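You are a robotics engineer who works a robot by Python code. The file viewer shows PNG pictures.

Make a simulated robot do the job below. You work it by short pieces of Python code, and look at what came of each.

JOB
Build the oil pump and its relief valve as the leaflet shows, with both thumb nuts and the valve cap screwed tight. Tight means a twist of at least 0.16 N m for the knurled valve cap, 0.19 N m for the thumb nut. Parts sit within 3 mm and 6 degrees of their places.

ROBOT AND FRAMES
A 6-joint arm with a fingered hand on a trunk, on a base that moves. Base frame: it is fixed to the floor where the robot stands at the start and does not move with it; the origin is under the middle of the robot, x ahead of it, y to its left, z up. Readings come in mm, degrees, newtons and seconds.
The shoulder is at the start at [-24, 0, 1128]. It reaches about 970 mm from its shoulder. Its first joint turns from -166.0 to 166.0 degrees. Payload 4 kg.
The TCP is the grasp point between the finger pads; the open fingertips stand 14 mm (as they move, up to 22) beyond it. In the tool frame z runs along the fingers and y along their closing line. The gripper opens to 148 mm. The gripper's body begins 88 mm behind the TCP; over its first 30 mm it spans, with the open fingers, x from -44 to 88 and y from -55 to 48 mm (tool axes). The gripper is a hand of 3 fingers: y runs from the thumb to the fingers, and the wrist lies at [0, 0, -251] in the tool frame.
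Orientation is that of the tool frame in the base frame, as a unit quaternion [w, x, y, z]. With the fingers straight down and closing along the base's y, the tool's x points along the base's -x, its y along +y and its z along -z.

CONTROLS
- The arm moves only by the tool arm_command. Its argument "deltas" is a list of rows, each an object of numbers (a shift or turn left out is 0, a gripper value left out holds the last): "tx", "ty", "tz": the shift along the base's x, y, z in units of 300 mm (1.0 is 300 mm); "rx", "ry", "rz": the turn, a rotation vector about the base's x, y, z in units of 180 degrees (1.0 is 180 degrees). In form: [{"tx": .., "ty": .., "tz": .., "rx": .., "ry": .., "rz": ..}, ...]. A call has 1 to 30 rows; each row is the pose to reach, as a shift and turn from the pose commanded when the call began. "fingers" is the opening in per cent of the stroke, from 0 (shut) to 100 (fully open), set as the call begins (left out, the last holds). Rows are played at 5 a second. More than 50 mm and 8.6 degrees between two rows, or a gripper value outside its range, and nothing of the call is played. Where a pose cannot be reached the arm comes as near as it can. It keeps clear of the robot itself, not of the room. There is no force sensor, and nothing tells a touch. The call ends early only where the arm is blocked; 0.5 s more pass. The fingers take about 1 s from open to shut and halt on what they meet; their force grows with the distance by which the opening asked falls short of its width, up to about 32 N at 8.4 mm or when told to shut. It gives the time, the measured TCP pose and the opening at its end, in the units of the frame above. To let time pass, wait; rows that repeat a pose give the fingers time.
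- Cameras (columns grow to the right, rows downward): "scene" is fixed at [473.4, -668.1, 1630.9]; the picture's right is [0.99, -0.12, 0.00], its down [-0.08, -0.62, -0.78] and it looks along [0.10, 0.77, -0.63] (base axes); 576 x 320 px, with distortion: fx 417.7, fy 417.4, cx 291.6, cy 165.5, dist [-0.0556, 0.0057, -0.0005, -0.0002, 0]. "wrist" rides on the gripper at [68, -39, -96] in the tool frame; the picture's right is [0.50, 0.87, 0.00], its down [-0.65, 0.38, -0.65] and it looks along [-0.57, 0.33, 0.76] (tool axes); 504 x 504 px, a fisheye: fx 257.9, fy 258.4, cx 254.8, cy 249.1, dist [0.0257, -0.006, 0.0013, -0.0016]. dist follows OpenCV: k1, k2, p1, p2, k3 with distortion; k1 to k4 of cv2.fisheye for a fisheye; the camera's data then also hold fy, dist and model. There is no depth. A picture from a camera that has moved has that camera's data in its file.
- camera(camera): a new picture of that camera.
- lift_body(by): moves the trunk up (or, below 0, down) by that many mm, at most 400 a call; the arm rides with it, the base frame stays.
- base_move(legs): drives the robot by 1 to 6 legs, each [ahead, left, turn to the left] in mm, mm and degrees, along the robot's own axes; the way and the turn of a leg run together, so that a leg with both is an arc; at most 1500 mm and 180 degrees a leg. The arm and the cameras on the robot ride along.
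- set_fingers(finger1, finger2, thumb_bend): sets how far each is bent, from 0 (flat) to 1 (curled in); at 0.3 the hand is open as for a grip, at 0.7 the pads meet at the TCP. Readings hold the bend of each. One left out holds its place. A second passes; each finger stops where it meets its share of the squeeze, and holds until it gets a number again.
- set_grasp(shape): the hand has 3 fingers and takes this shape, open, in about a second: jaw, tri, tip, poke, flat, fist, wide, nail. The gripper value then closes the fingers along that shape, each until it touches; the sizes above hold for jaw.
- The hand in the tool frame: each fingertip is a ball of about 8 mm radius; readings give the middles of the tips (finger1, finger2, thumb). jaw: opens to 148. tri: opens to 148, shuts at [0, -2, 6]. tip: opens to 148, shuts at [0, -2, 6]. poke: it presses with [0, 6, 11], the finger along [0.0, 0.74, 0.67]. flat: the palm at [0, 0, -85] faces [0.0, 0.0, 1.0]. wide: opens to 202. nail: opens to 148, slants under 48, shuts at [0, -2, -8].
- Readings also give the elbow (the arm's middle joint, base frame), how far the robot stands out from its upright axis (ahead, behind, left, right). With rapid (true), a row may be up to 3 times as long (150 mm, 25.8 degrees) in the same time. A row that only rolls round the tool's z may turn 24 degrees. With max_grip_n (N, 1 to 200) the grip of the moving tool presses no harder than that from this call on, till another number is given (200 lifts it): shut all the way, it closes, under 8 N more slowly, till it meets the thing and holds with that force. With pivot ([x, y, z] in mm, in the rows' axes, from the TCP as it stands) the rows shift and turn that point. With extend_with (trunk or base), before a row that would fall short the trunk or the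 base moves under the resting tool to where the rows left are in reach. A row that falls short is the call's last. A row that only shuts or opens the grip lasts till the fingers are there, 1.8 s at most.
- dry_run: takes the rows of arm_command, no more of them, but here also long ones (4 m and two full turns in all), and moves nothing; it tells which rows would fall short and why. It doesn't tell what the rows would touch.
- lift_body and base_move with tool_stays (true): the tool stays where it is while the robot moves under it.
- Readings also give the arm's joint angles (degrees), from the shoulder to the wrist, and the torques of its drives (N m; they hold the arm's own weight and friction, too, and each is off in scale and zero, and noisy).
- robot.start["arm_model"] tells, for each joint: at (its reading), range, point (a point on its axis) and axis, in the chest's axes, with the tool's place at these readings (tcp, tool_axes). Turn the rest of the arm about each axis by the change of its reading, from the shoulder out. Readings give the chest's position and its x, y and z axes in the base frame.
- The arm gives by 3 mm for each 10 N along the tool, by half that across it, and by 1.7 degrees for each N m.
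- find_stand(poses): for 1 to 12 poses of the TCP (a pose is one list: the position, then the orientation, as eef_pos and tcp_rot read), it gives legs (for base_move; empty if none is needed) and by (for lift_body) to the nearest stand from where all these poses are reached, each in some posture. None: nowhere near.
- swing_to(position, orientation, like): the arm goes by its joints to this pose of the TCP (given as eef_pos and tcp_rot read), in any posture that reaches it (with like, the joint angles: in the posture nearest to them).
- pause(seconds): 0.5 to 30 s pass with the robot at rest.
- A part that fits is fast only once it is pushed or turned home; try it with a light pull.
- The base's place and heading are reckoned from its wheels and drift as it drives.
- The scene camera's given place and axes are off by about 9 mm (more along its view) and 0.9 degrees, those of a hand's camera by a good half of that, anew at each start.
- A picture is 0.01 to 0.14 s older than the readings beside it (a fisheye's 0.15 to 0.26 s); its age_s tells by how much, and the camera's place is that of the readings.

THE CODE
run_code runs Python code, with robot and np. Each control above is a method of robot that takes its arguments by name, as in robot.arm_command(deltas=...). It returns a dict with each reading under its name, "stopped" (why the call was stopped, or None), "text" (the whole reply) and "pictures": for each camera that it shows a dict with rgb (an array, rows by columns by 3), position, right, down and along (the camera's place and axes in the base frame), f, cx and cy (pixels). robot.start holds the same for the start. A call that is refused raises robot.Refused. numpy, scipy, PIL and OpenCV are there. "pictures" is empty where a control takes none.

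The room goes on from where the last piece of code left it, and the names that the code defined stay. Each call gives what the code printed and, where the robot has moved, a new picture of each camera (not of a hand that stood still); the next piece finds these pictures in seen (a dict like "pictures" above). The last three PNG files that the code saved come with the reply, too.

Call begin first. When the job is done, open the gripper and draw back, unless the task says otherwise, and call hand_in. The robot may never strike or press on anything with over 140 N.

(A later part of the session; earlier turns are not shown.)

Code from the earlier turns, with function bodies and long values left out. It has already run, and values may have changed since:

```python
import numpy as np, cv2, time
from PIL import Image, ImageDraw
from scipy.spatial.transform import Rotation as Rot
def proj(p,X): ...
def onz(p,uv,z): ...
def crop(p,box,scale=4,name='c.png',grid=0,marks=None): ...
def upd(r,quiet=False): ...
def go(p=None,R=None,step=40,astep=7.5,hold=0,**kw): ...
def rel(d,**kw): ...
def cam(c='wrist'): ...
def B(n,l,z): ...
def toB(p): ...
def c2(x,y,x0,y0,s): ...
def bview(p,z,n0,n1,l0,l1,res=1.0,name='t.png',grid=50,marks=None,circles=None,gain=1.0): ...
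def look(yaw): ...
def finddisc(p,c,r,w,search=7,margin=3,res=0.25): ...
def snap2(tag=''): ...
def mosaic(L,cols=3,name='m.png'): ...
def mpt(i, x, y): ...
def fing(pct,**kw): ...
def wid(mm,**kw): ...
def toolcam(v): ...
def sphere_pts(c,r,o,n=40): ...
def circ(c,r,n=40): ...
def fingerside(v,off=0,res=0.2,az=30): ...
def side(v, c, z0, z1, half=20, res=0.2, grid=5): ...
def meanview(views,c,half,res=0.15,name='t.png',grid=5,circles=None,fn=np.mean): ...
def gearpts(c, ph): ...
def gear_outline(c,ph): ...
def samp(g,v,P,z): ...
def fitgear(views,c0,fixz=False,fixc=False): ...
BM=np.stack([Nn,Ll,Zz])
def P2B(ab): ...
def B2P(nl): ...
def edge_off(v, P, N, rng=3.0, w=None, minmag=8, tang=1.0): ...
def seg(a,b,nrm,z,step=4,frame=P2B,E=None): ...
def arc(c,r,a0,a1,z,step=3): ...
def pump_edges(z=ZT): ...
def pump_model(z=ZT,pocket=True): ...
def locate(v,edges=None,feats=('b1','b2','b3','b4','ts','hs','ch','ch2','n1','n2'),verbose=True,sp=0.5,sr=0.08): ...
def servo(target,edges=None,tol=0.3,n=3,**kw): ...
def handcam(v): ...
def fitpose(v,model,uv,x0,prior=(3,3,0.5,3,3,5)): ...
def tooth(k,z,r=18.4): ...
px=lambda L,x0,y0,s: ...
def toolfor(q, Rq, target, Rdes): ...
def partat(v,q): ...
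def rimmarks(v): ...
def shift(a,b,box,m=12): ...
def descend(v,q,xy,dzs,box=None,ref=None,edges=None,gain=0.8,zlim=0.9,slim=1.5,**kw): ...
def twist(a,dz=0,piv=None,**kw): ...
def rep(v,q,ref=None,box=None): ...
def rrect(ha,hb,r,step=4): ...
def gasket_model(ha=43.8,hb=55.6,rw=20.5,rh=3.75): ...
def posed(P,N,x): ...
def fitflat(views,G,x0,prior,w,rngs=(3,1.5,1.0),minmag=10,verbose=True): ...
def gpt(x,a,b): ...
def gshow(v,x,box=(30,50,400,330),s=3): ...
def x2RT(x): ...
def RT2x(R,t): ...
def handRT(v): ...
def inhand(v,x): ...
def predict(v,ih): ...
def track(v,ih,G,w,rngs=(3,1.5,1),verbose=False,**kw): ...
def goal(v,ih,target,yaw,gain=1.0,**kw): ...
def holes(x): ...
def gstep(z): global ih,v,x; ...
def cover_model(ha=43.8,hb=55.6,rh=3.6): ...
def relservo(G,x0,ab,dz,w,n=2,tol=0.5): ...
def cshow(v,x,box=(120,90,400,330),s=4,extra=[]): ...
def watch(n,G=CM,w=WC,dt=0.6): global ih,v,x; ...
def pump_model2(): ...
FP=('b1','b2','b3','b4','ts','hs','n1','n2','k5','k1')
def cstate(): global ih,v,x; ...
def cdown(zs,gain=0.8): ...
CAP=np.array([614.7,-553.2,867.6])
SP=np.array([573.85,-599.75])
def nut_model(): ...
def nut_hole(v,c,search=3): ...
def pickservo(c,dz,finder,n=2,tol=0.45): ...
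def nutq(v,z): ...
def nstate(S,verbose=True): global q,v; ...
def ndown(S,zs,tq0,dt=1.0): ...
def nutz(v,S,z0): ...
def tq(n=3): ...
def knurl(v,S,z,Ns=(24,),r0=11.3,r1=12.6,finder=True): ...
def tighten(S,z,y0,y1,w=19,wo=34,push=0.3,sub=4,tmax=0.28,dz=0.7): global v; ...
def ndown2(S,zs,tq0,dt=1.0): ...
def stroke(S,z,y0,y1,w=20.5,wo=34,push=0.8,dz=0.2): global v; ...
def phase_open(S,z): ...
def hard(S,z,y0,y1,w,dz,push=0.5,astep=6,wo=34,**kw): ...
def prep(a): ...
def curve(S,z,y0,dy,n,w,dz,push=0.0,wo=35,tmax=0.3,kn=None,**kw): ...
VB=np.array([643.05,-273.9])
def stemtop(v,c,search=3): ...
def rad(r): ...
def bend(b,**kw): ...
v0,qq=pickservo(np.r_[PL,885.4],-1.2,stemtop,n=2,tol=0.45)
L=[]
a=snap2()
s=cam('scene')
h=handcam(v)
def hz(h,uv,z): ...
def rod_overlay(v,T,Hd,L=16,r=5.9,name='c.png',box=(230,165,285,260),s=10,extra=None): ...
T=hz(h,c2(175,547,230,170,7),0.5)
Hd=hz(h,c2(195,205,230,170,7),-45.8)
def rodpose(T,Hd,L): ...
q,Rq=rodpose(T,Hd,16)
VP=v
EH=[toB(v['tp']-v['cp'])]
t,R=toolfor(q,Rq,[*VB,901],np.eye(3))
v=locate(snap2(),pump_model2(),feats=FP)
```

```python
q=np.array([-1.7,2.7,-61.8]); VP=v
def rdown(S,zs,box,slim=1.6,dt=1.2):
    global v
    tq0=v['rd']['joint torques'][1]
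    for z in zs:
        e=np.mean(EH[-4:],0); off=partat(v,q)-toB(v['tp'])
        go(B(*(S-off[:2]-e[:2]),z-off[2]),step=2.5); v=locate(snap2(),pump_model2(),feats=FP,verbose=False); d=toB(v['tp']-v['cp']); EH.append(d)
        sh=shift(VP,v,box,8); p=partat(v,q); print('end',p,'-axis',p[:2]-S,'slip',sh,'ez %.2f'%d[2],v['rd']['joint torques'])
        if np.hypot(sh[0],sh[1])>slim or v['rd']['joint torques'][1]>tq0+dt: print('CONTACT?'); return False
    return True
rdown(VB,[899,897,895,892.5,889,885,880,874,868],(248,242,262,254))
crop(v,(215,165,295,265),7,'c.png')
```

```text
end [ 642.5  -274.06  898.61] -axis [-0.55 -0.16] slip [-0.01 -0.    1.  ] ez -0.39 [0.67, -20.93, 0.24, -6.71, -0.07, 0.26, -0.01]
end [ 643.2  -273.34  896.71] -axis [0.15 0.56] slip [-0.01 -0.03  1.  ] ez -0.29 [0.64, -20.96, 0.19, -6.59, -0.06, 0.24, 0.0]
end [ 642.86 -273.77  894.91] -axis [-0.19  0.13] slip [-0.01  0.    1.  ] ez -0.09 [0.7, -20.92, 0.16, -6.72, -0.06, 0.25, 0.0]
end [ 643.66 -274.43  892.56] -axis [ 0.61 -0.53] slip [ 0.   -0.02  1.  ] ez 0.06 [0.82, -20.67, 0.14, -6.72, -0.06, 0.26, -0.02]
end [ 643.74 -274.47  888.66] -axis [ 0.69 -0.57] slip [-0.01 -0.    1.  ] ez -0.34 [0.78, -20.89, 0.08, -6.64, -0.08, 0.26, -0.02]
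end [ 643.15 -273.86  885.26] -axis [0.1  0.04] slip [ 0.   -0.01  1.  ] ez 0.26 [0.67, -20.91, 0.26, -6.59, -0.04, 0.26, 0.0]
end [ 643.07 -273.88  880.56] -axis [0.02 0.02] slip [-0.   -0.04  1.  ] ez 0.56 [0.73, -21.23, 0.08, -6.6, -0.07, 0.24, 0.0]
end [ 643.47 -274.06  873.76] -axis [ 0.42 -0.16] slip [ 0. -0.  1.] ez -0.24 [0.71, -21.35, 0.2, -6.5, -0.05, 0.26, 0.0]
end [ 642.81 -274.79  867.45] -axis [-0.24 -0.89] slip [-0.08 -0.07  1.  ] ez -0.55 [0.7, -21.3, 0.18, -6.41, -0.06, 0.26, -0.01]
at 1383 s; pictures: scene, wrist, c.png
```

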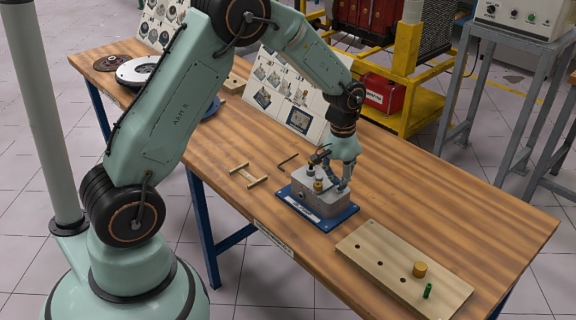

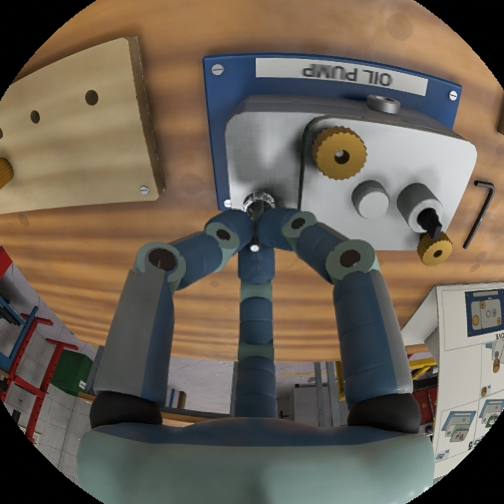

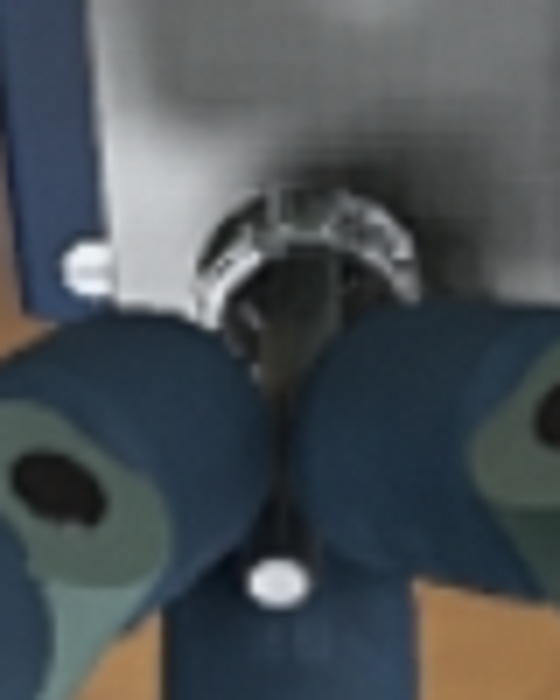

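```python
rdown(VB,[862,858,855.5,853.5,852],(248,242,262,254),slim=1.0)
bend(0.65); robot.pause(seconds=0.5); v=locate(snap2(),pump_model2(),feats=FP); va=v
rel([0,0,30],step=10); v=locate(snap2(),pump_model2(),feats=FP)
mosaic([side(a,VB,880,930,18,0.09) for a in (va,v)],2)
```

```text
end [ 643.02 -273.49  861.93] -axis [-0.03  0.41] slip [ 0.2  -0.1   0.99] ez -0.07 [0.67, -21.61, 0.21, -6.31, -0.06, 0.26, 0.0]
end [ 643.09 -273.55  857.48] -axis [0.04 0.35] slip [ 0.16 -0.06  1.  ] ez -0.52 [0.76, -21.54, 0.26, -6.28, -0.04, 0.26, -0.01]
end [ 643.1  -273.54  855.79] -axis [0.05 0.36] slip [ 0.14 -0.05  1.  ] ez 0.29 [0.79, -21.6, 0.06, -6.34, -0.05, 0.25, -0.02]
end [ 643.09 -273.62  853.77] -axis [0.04 0.28] slip [ 0.12 -0.05  1.  ] ez 0.27 [0.78, -21.47, 0.15, -6.34, -0.05, 0.26, -0.01]
end [ 642.97 -274.62  851.97] -axis [-0.08 -0.72] slip [-0.03  0.85  0.99] ez -0.03 [0.7, -21.41, 0.14, -6.35, -0.07, 0.29, 0.01]
  loc: tcp [ 643.05 -275.2   913.84] -cmd [ 0.37 -1.17 -0.04] -read [-0.17  0.37 -0.68] rot-cmd [ 0.04 -0.02  0.02] n 21 ['b1', 'b2', 'ts'] rms 0.42
  loc: tcp [ 643.17 -274.51  943.04] -cmd [ 0.49 -0.48 -0.84] -read [-0.46  0.01 -0.22] rot-cmd [ 0.02 -0.03  0.02] n 27 ['b1', 'b2', 'ts'] rms 0.41
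at 1393 s; pictures: scene, wrist, m.png
```

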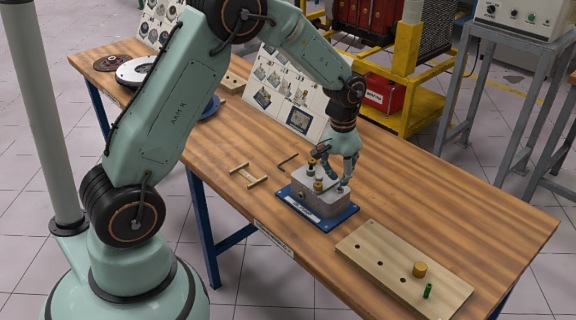

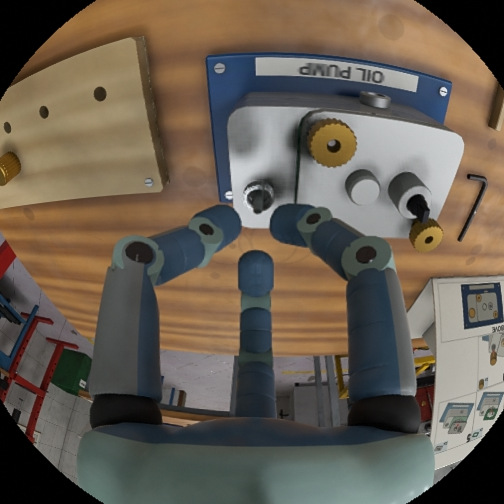

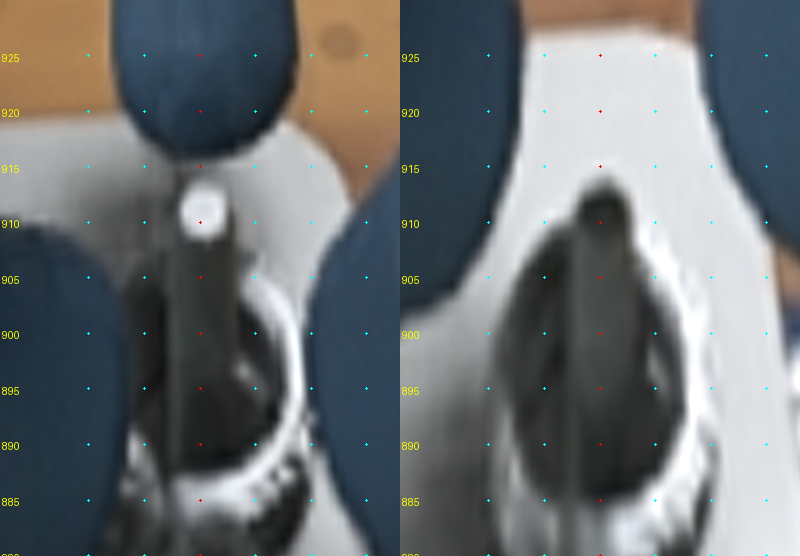

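```python
bend(0.6); A=[va,v]
for yaw in (-80,60):
    c=VB+15*np.array([np.cos(np.radians(yaw)),np.sin(np.radians(yaw))]); go(B(*c,950),look(yaw)); A.append(locate(snap2(),pump_model2(),feats=FP))
L=[meanview([a],[*VB,911],8,0.045,None,2) for a in A]; mosaic(L,4,'c.png')
bend(0.63); go(B(610,-450,960),look(0)); go(B(SP[0]-1.2,SP[1],915),look(0),step=30); vs=snap2()
mosaic([side(vs,SP,825,895,14,0.1),meanview([vs],[*SP,882],10,20/700,None,2)],2,'d.png') if False else None
side(vs,SP,825,895,14,0.1).save('d.png')
```

```text
loc: tcp [ 646.42 -288.25  950.02] -cmd [0.76 0.42 0.02] -read [-0.24  0.09  0.16] rot-cmd [0.06 0.19 0.27] n 29 ['ts'] rms 0.44
  loc: tcp [ 651.39 -260.57  950.03] -cmd [0.84 0.34 0.03] -read [ 0.28 -0.18 -0.  ] rot-cmd [-0.22  0.03  0.03] n 30 ['b2', 'b4', 'ts'] rms 0.32
at 1406 s; pictures: scene, wrist, c.png, d.png
```

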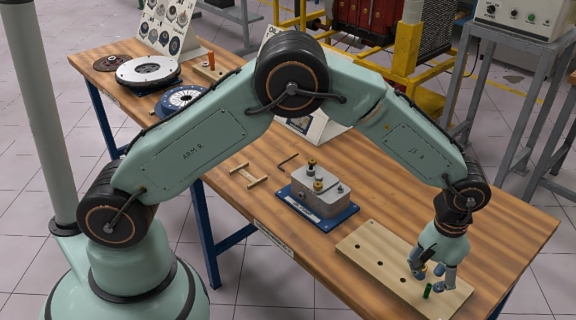

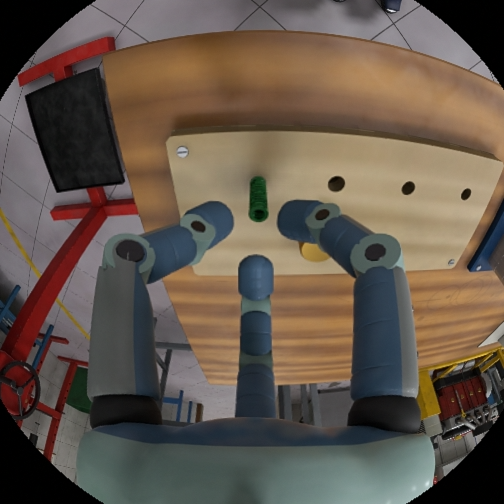

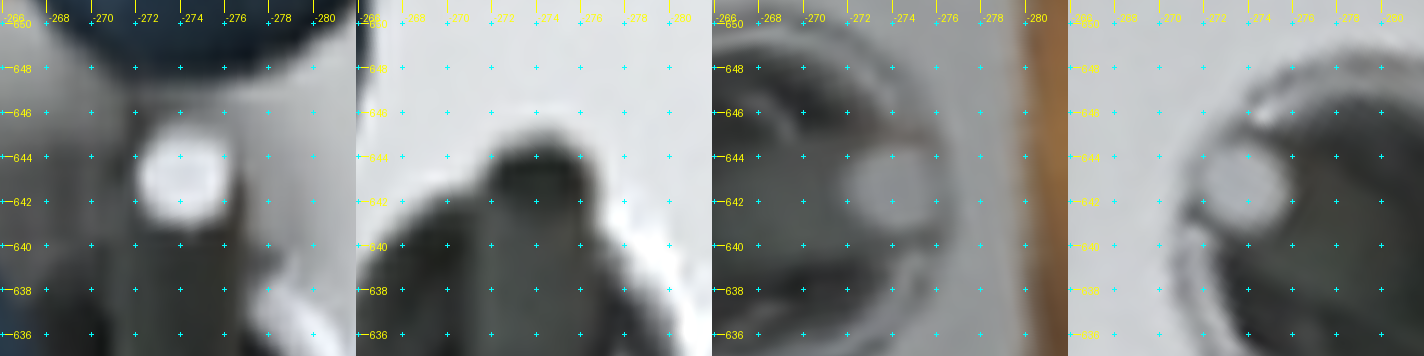

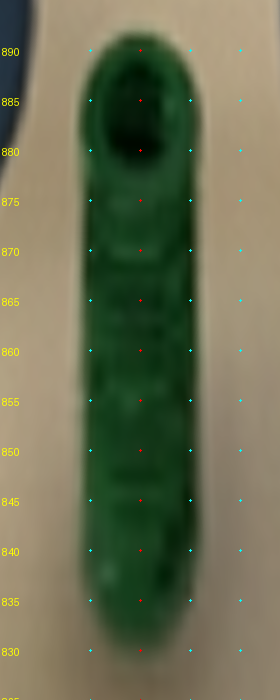

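```python
L=[]
for b in (0.67,0.675,0.68):
    bend(0.64); bend(b); a=snap2(); print(b,a['rd']['grip_width'],rad(a['rd'])); L.append(crop(a,(220,205,290,275),5,None))
def springtop(v,c,search=3):
    qq,uv,s=finddisc(v,c,3.4,[0,-1,0],search,2.0,0.15); return qq,s
bend(0.63); go(B(SP[0]-1.5,SP[1]+1,881.5),step=7)
v0,qq=pickservo(np.r_[SP,882.2],-1.0,springtop,n=2,tol=0.45)
mosaic(L,3,'d.png'); crop(v0,(220,175,290,275),6,'c.png',grid=10)
```

```text
0.67 8.8 (array([14.2, 13.8, 14. ]), array([5.9, 6.6, 5.7]))
0.675 8.2 (array([13. , 13.7, 12.3]), array([6.1, 5.8, 5.7]))
0.68 4.8 (array([12.2, 12.1, 11.1]), array([5.2, 6.5, 5.4]))
  err [ 1.06 -1.1  -0.13] score 0.81
  err [-0.08  0.5  -0.68] score 0.75
  err [-0.33  0.41  0.54] score 0.79
at 1418 s; pictures: scene, wrist, d.png, c.png
```

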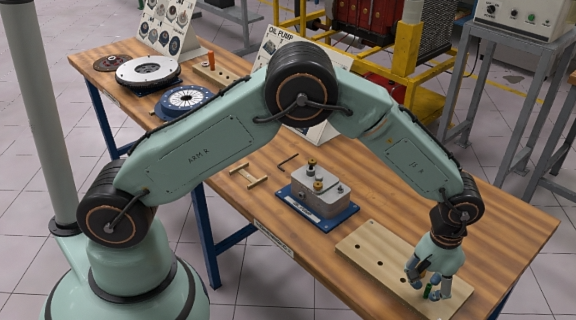

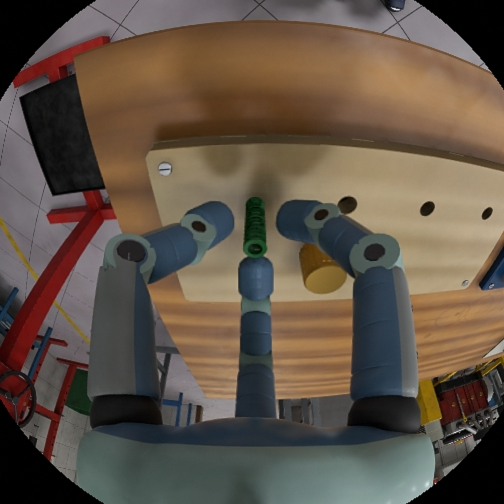

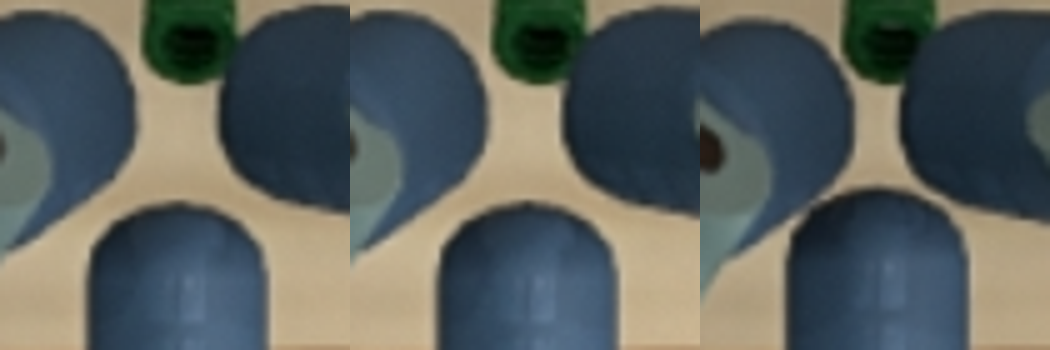

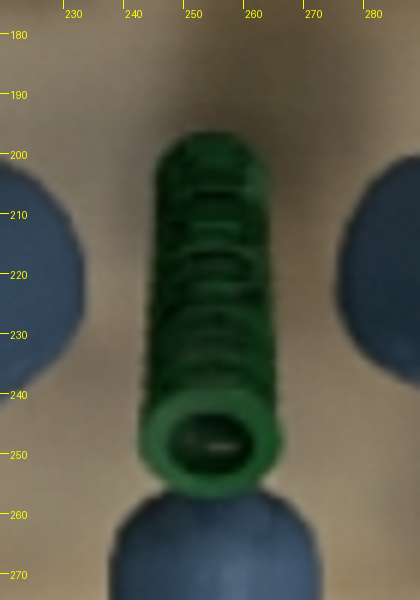

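```python
L=[v0]
bend(0.67); bend(0.68); a=snap2(); L.append(a); print(a['rd']['fingertips'],a['rd']['joint torques'])
for d in (4,6):
    rel([0,0,d],step=2); a=snap2(); L.append(a); print(toB(a['tp']),a['rd']['fingertips'],a['rd']['joint torques'])
mosaic([crop(a,(230,175,280,265),7,None,grid=10) for a in L],4)
```

```text
[[10.6, 5.6, 4.5], [-10.4, 5.8, 5.5], [-0.8, -11.6, 4.7]] [2.36, -25.17, 0.25, -6.78, -0.04, 0.28, 0.0]
[ 573.98 -599.7   883.94] [[10.6, 5.6, 4.5], [-10.4, 5.8, 5.5], [-0.8, -11.6, 4.7]] [2.5, -25.05, 0.22, -6.67, -0.05, 0.28, 0.0]
[ 575.55 -598.77  890.56] [[10.6, 5.6, 4.5], [-10.4, 5.8, 5.5], [-0.8, -11.6, 4.7]] [2.45, -24.73, 0.21, -6.69, -0.04, 0.25, -0.01]
at 1423 s; pictures: scene, wrist, m.png
```

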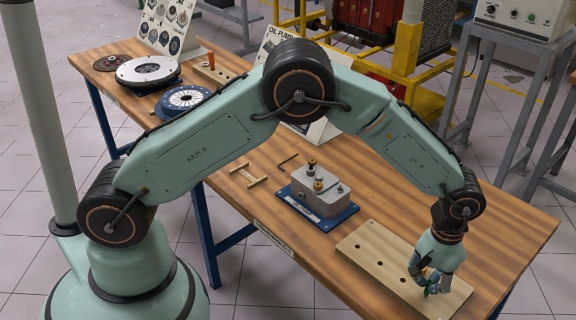

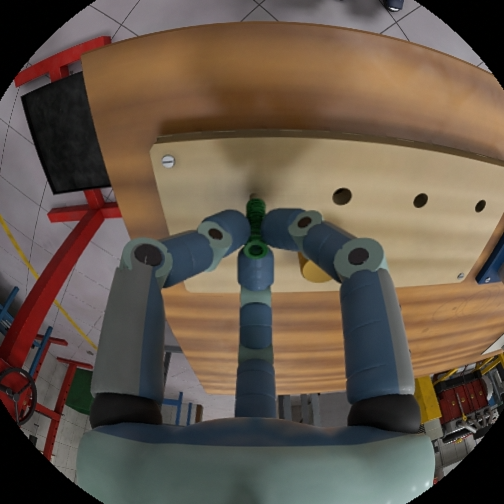

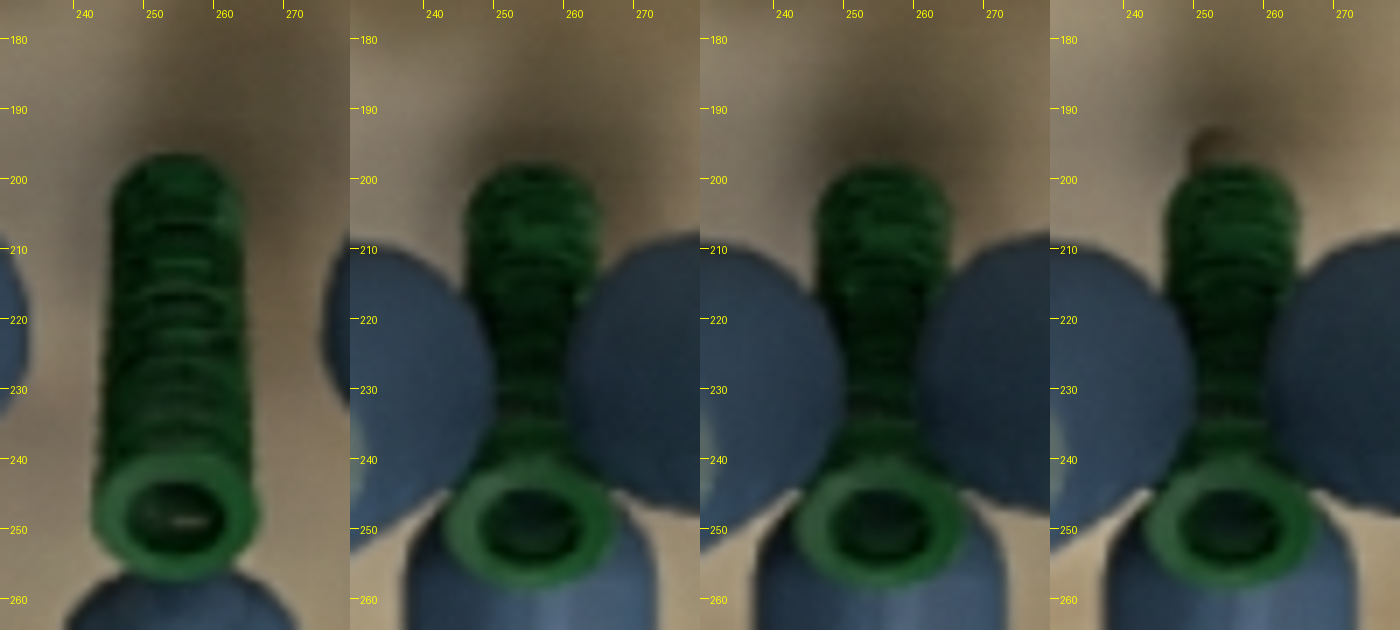

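```python
for d in (8,8,10,10):
    rel([0,0,d],step=2.5); a=snap2(); L.append(a); print(toB(a['tp']),a['rd']['fingertips'],shift(L[1],a,(244,240,268,258),6),shift(L[1],a,(246,196,266,212),6))
mosaic([crop(a,(230,165,280,265),7,None,grid=10) for a in L[-4:]],4)
```

```text
[ 575.62 -599.35  899.09] [[10.6, 5.6, 4.5], [-10.4, 5.8, 5.5], [-0.8, -11.6, 4.7]] [0.08 0.03 1.  ] [-0.16  0.16  0.9 ]
[ 574.27 -599.    906.79] [[10.6, 5.6, 4.5], [-10.4, 5.8, 5.5], [-0.8, -11.6, 4.7]] [ 0.03 -0.01  0.99] [0.01 0.23 0.91]
[ 574.67 -599.01  917.92] [[10.6, 5.6, 4.5], [-10.4, 5.8, 5.5], [-0.8, -11.6, 4.7]] [ 0.09 -0.04  0.99] [0.05 0.26 0.91]
[ 574.39 -598.73  927.3 ] [[10.6, 5.6, 4.5], [-10.4, 5.8, 5.5], [-0.8, -11.6, 4.7]] [ 0.06 -0.05  0.99] [0.07 0.23 0.93]
at 1430 s; pictures: scene, wrist, m.png
```

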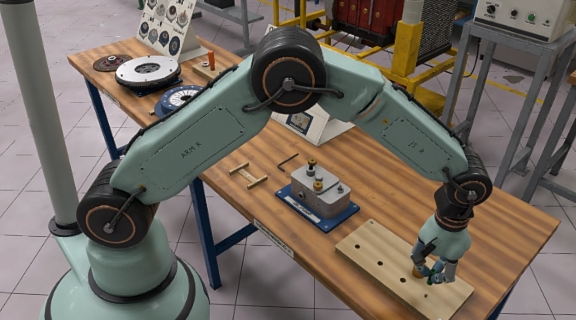

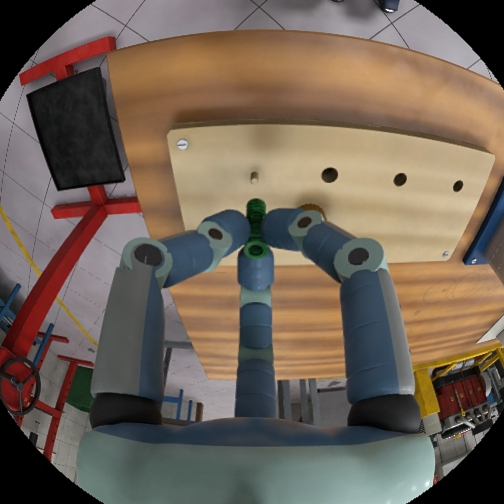

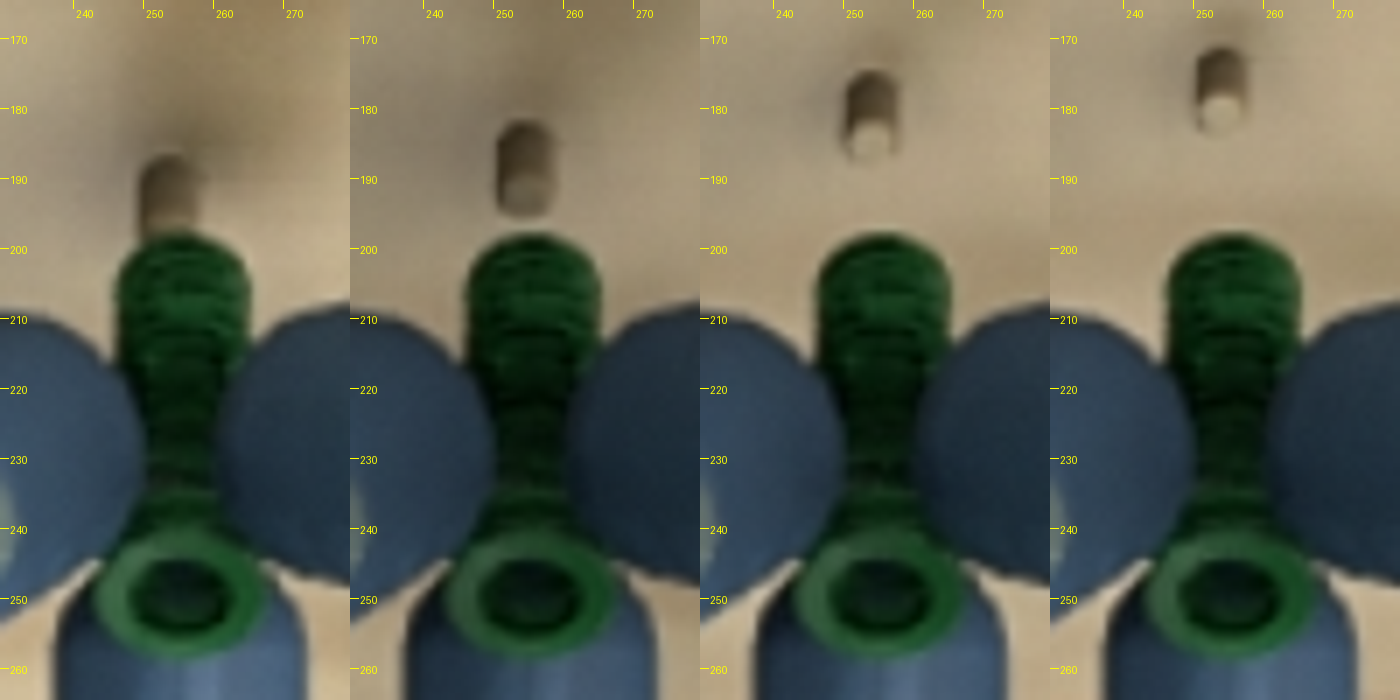

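```python
T=np.array([-0.15,0.76,2.1]); Bt=np.array([0.45,0.98,-40.1]); q,Rq=rodpose(T,Bt,0); VP=a; STEM=np.array([642.85,-274.05])
rel([0,0,45],step=19)
t,R=toolfor(q,Rq,[*STEM,932],np.eye(3)); go(B(*t),R,step=22,astep=2); v=locate(snap2(),pump_model2(),feats=FP); EH=[toB(v['tp']-v['cp'])]
print(partat(v,q),shift(VP,v,(244,240,268,258),6),shift(VP,v,(246,199,266,212),6)); VP=v
rdown(STEM,[924,918,914],(244,240,268,258))
rod_overlay(v,T,Bt,0,5.85,extra=proj(v,np.vstack([circ([*VB,897],7.4,16),circ([*STEM,911],2.2,10)])@BM))
```

```text
loc: tcp [ 643.26 -273.74  973.51] -cmd [0.29 1.08 1.4 ] -read [ 0.1  -0.19 -0.53] rot-cmd [-0.13 -0.3   0.21] n 31 ['b1', 'b2', 'ts', 'hs'] rms 0.76
[ 643.35 -273.06  933.4 ] [-0.08  0.11  0.93] [0.12 0.18 0.96]
end [ 642.53 -274.6   924.64] -axis [-0.32 -0.55] slip [ 0.04 -0.01  1.  ] ez 0.64 [0.71, -20.96, 0.13, -6.72, -0.05, 0.29, 0.0]
end [ 643.07 -275.15  918.52] -axis [ 0.22 -1.1 ] slip [ 0.04 -0.    1.  ] ez 0.52 [0.65, -21.2, 0.06, -6.69, -0.06, 0.3, -0.03]
end [ 643.56 -274.8   914.01] -axis [ 0.71 -0.75] slip [ 0.05 -0.    0.99] ez 0.01 [0.72, -21.2, 0.16, -6.57, -0.04, 0.32, -0.02]
at 1439 s; pictures: scene, wrist, c.png
```

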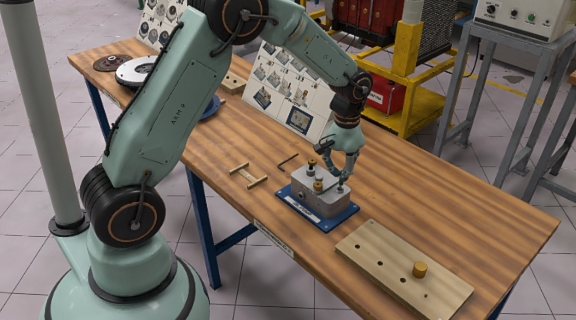

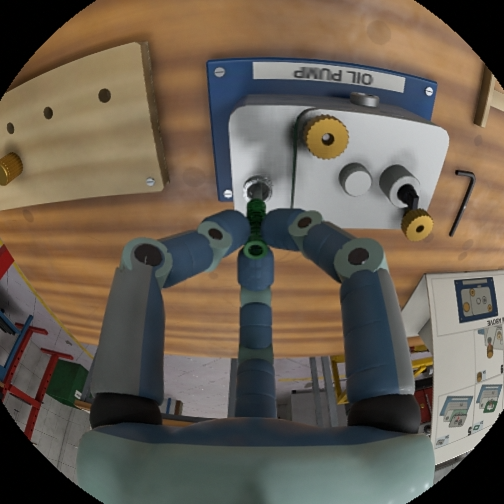

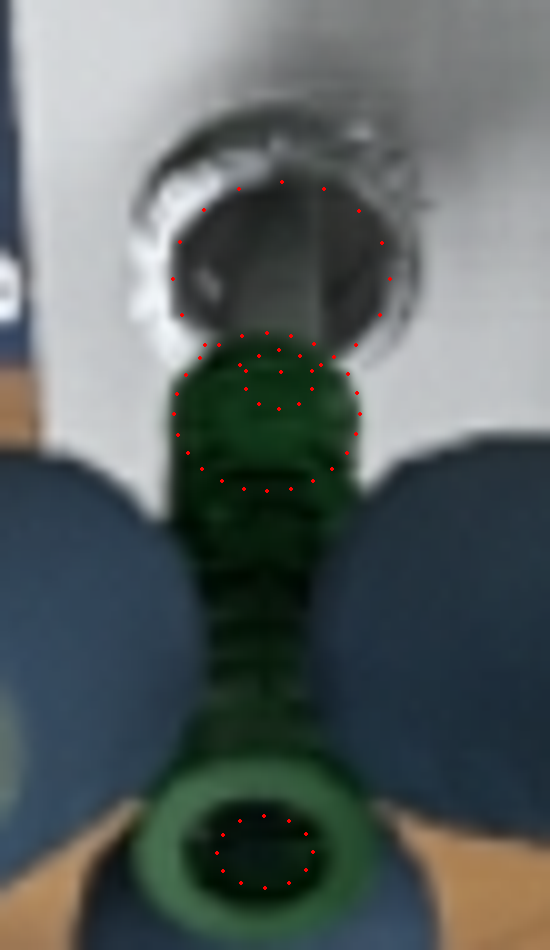

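```python
import inspect
ok=rdown(STEM,[912.5,910.5,908.5,906,903,900],(244,240,268,258))
print(ok)
v=snap2(); Image.fromarray(v['rgb'][150:400,130:380]).resize((1000,1000),Image.BICUBIC).save('/tmp/a.png')
```

```text
end [ 643.66 -274.71  912.44] -axis [ 0.81 -0.66] slip [ 0.03 -0.    1.  ] ez -0.06 [0.72, -21.21, 0.11, -6.6, -0.05, 0.32, 0.0]
end [ 643.49 -274.66  910.64] -axis [ 0.64 -0.61] slip [ 0.03 -0.01  1.  ] ez 0.14 [0.8, -21.37, 0.14, -6.53, -0.09, 0.32, -0.01]
end [ 643.04 -274.39  909.02] -axis [ 0.19 -0.34] slip [ 0.05 -0.01  1.  ] ez 0.52 [0.75, -21.13, 0.22, -6.57, -0.06, 0.31, -0.02]
end [ 642.26 -273.62  906.38] -axis [-0.59  0.43] slip [ 0.02 -0.04  0.99] ez 0.38 [0.73, -21.21, 0.06, -6.57, -0.04, 0.31, -0.02]
end [ 642.42 -273.69  902.5 ] -axis [-0.43  0.36] slip [ 0.03 -0.03  0.99] ez -0.50 [0.76, -21.28, 0.04, -6.45, -0.03, 0.3, -0.02]
end [ 643.04 -274.27  899.82] -axis [ 0.19 -0.22] slip [ 0.03 -0.01  1.  ] ez -0.18 [0.81, -21.39, 0.16, -6.55, -0.07, 0.32, 0.0]
True
at 1447 s; pictures: scene, wrist, a.png
```

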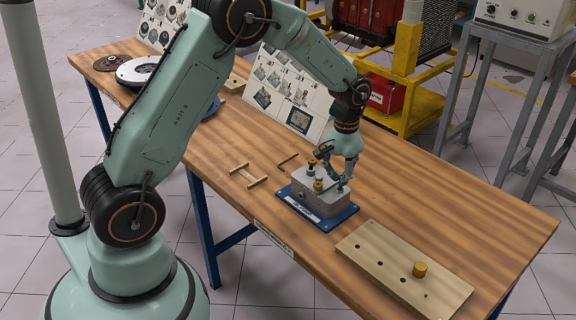

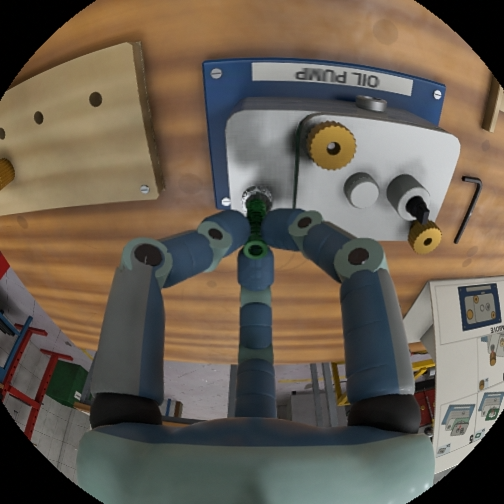

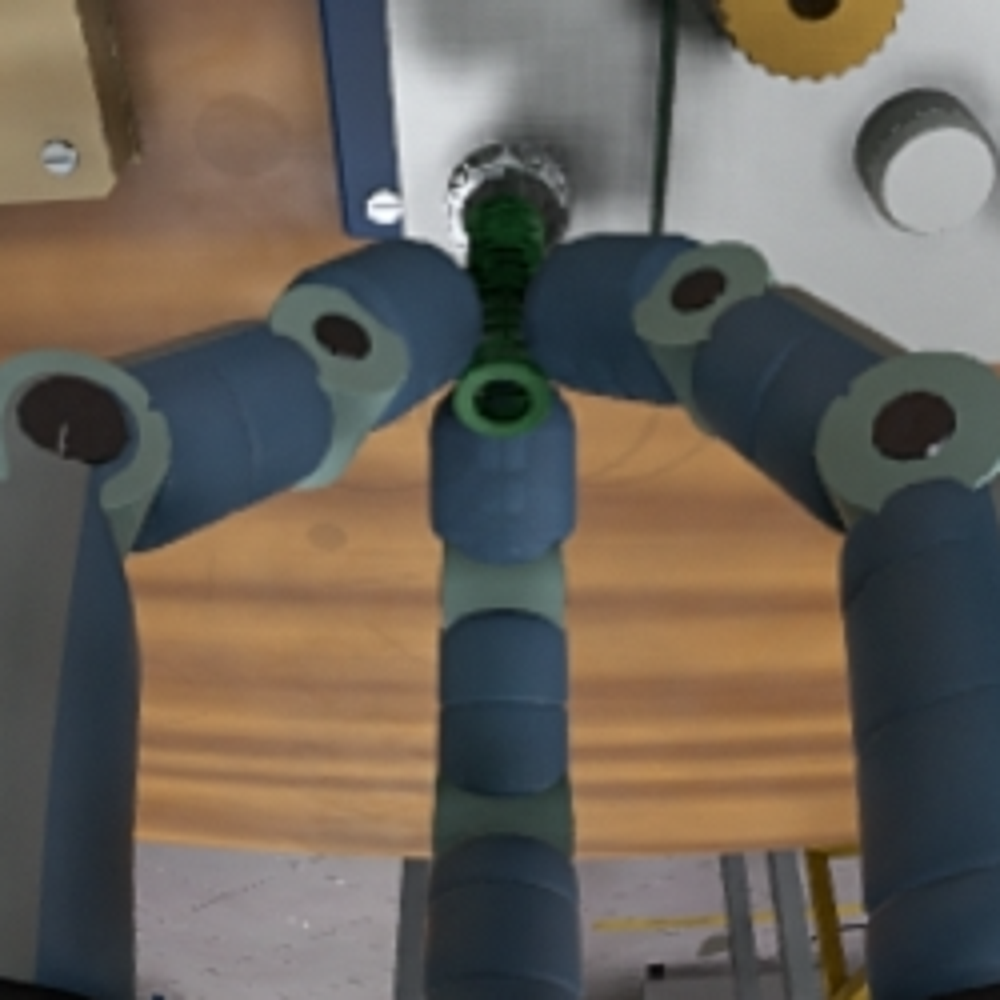

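```python
ok=rdown(VB,[898.3,896.5,894.5,892,888,884,880,876.5,874.3],(244,240,268,258))
print(ok, toB(v['tp']))
Image.fromarray(v['rgb'][150:400,130:380]).resize((1000,1000),Image.BICUBIC).save('/tmp/a.png')
```

```text
end [ 643.   -272.8   897.72] -axis [-0.05  1.1 ] slip [ 0.04 -0.01  0.99] ez -0.58 [0.76, -21.46, 0.31, -6.47, -0.05, 0.3, 0.0]
end [ 643.7  -273.49  896.55] -axis [0.65 0.41] slip [-0.01 -0.03  0.99] ez 0.05 [0.76, -21.89, 0.21, -6.41, -0.05, 0.29, -0.02]
end [ 642.98 -274.26  894.71] -axis [-0.07 -0.36] slip [-0.03 -0.05  0.99] ez 0.21 [0.8, -21.64, 0.13, -6.36, -0.03, 0.31, -0.02]
end [ 643.27 -273.74  892.08] -axis [0.22 0.16] slip [-0.02 -0.05  0.99] ez 0.09 [0.76, -21.77, 0.2, -6.39, -0.05, 0.29, 0.01]
end [ 643.55 -273.75  887.65] -axis [0.5  0.15] slip [-0.02 -0.05  0.99] ez -0.35 [0.73, -21.63, 0.2, -6.43, -0.06, 0.31, -0.01]
end [ 643.71 -273.78  884.02] -axis [0.66 0.12] slip [-0.08 -0.04  0.98] ez 0.02 [0.61, -21.63, 0.12, -6.29, -0.05, 0.3, -0.01]
end [ 643.31 -273.47  879.83] -axis [0.26 0.43] slip [-0.09 -0.04  0.98] ez -0.17 [0.76, -21.82, 0.21, -6.3, -0.05, 0.27, -0.02]
end [ 642.5  -274.13  876.01] -axis [-0.55 -0.23] slip [-0.11 -0.09  0.98] ez -0.49 [0.81, -22.19, 0.16, -6.11, -0.05, 0.32, -0.02]
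end [ 642.57 -274.1   874.21] -axis [-0.48 -0.2 ] slip [-0.08  0.03  0.93] ez -0.09 [0.8, -21.88, 0.18, -6.16, -0.06, 0.33, -0.01]
True [ 642.48 -274.82  914.32]
at 1457 s; pictures: scene, wrist, a.png
```

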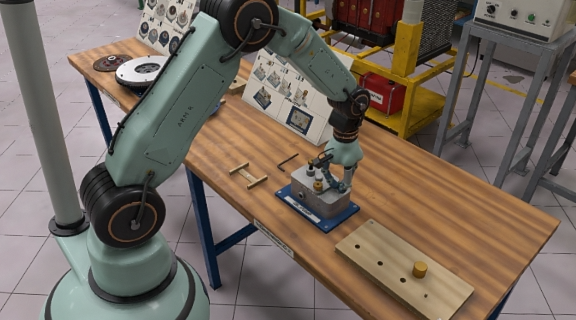

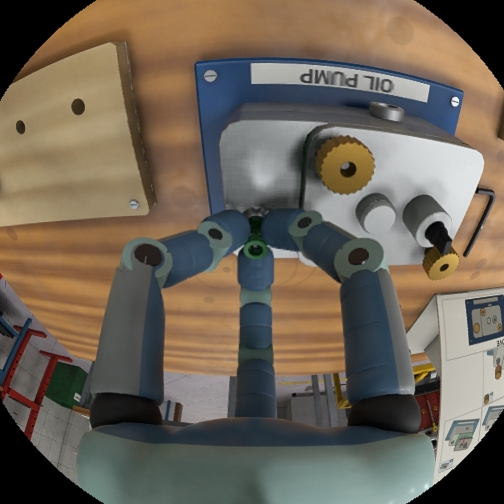

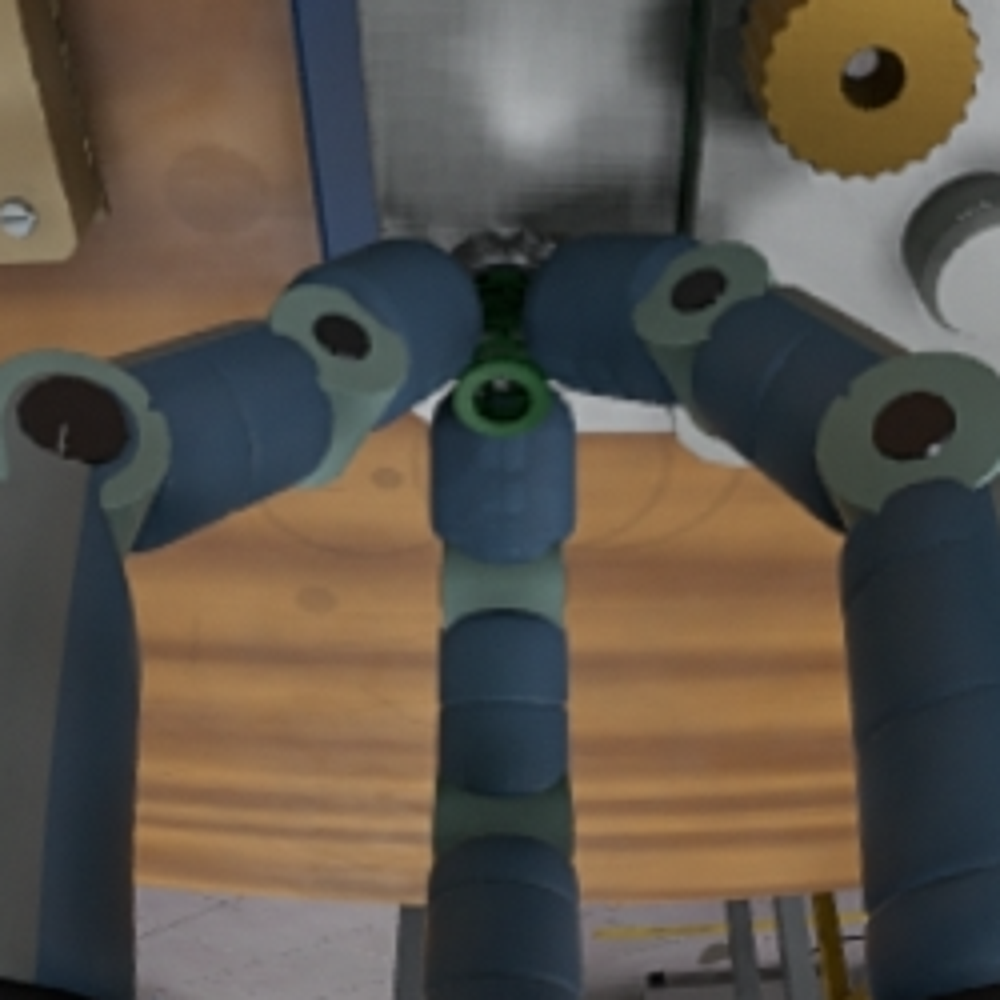

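```python
r=bend(0.64); print(r['fingertips'],r['joint torques'])
a=snap2()
r=bend(0.61)
rel([0,0,40])
v=locate(snap2(),pump_model2(),feats=FP,verbose=False)
im1=Image.fromarray(a['rgb'][190:315,193:318]).resize((600,600),Image.BICUBIC)
im2=side(v,VB,880,925,half=22.5,res=0.075)
W=Image.new('RGB',(1200,600)); W.paste(im1,(0,0)); W.paste(im2,(600,0)); W.save('/tmp/a.png')
```

```text
[[16.7, 10.0, 5.6], [-17.2, 10.1, 5.8], [0.1, -20.7, 6.0]] [0.84, -21.64, 0.04, -6.2, -0.04, 0.3, -0.01]
at 1460 s; pictures: scene, wrist, a.png
```

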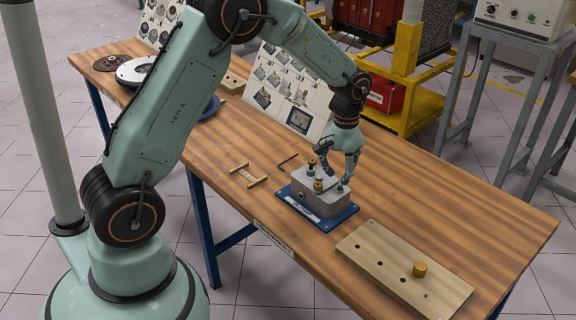

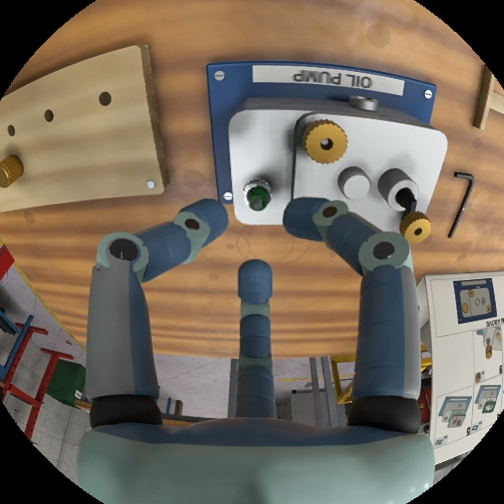

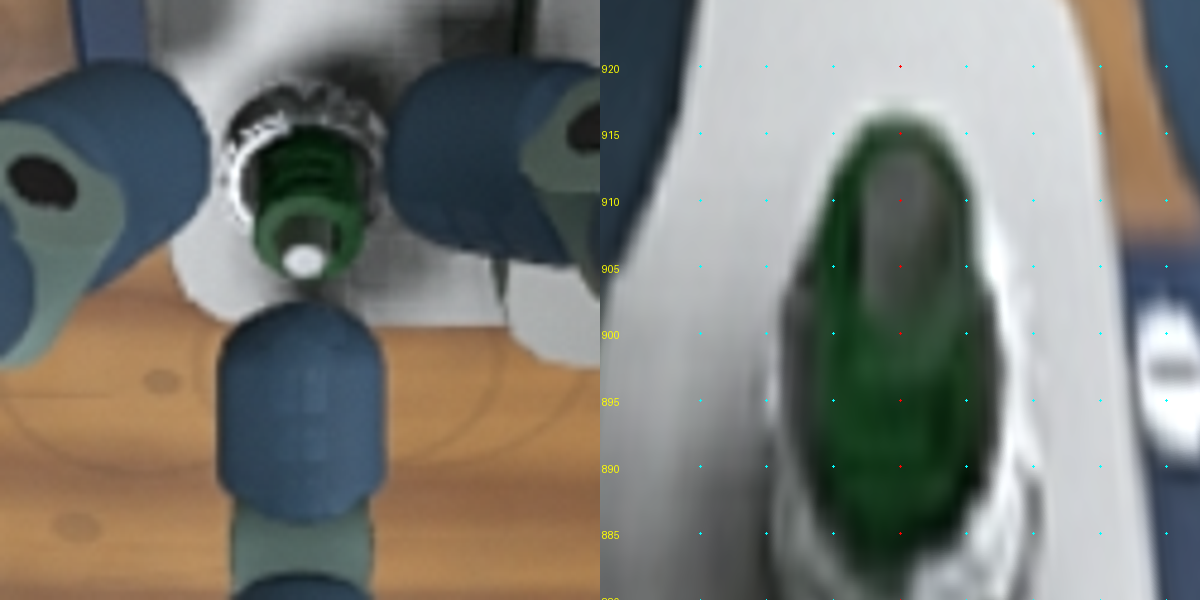

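```python
a=locate(a,pump_model2(),feats=FP,verbose=False)
ims=[side(a,VB,880,925,half=15,res=0.075)]
VS=[a]
go(B(VB[0]+45,VB[1]-20,950),look(0)); b=locate(snap2(),pump_model2(),feats=FP,verbose=False); VS.append(b); ims.append(side(b,VB,880,925,half=15,res=0.075))
go(B(VB[0]+45,VB[1]-20,925),look(0)); b=locate(snap2(),pump_model2(),feats=FP,verbose=False); VS.append(b); ims.append(side(b,VB,880,925,half=15,res=0.075))
W=Image.new('RGB',(1200,600))
for i,im in enumerate(ims): W.paste(im,(400*i,0))
W.save('/tmp/a.png')
```

```text
at 1462 s; pictures: scene, wrist, a.png
```

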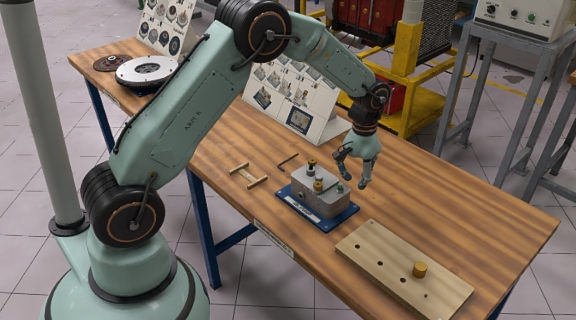

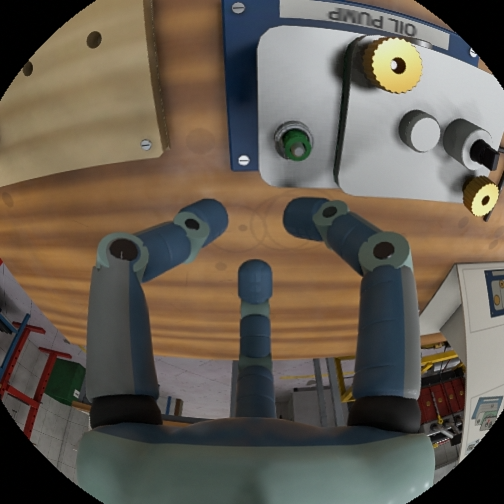

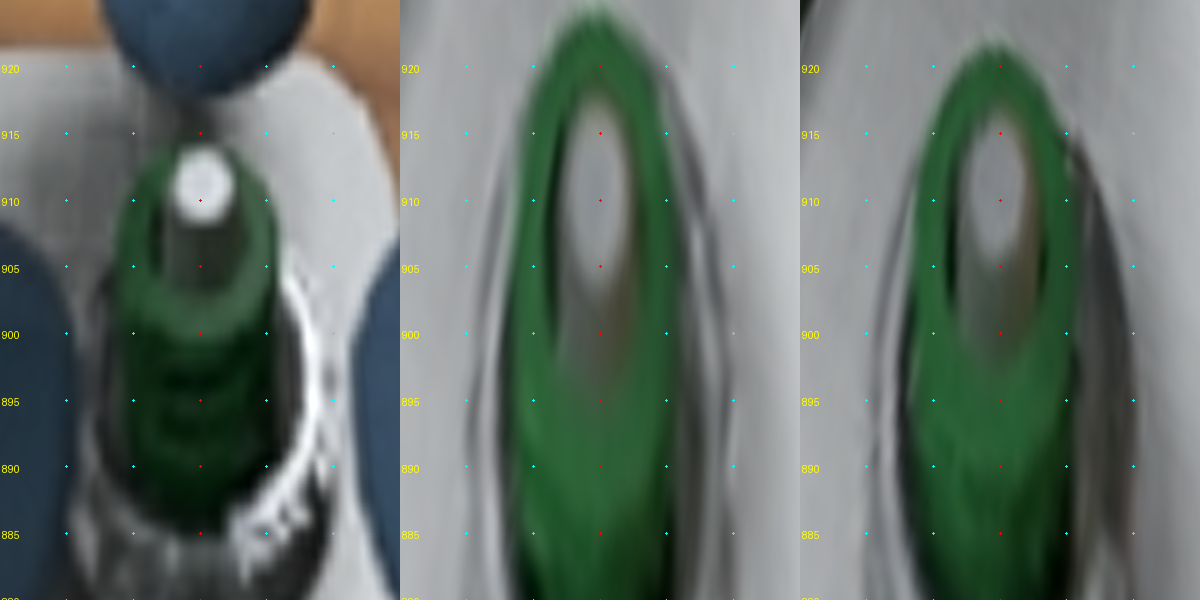

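```python
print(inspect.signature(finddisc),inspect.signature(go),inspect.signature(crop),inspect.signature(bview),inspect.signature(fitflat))
rel([0,0,45])
upd(robot.set_grasp(shape='tri'))
wid(50,max_grip_n=200)
print(CAP)
go(B(CAP[0],CAP[1],965),look(0))
go(B(CAP[0],CAP[1],905),look(0))
v=snap2(); print(v['rd']['joint angles'],v['rd']['fingertips'])
try:
    print(finddisc(v,np.array([CAP[0],CAP[1],867.6]),14.75))
except Exception as e: print('E',e)
side(v,CAP,830,890,half=25,res=0.08).save('/tmp/a.png')
```

```text
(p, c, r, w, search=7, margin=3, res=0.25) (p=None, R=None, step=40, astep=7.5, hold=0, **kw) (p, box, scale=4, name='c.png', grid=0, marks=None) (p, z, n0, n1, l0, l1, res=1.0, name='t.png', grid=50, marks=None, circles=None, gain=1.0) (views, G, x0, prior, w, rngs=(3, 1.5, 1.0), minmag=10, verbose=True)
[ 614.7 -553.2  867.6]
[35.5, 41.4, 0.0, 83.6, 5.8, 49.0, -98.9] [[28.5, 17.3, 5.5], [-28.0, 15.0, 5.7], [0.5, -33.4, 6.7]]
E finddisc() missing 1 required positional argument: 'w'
at 1470 s; pictures: scene, wrist, a.png
```

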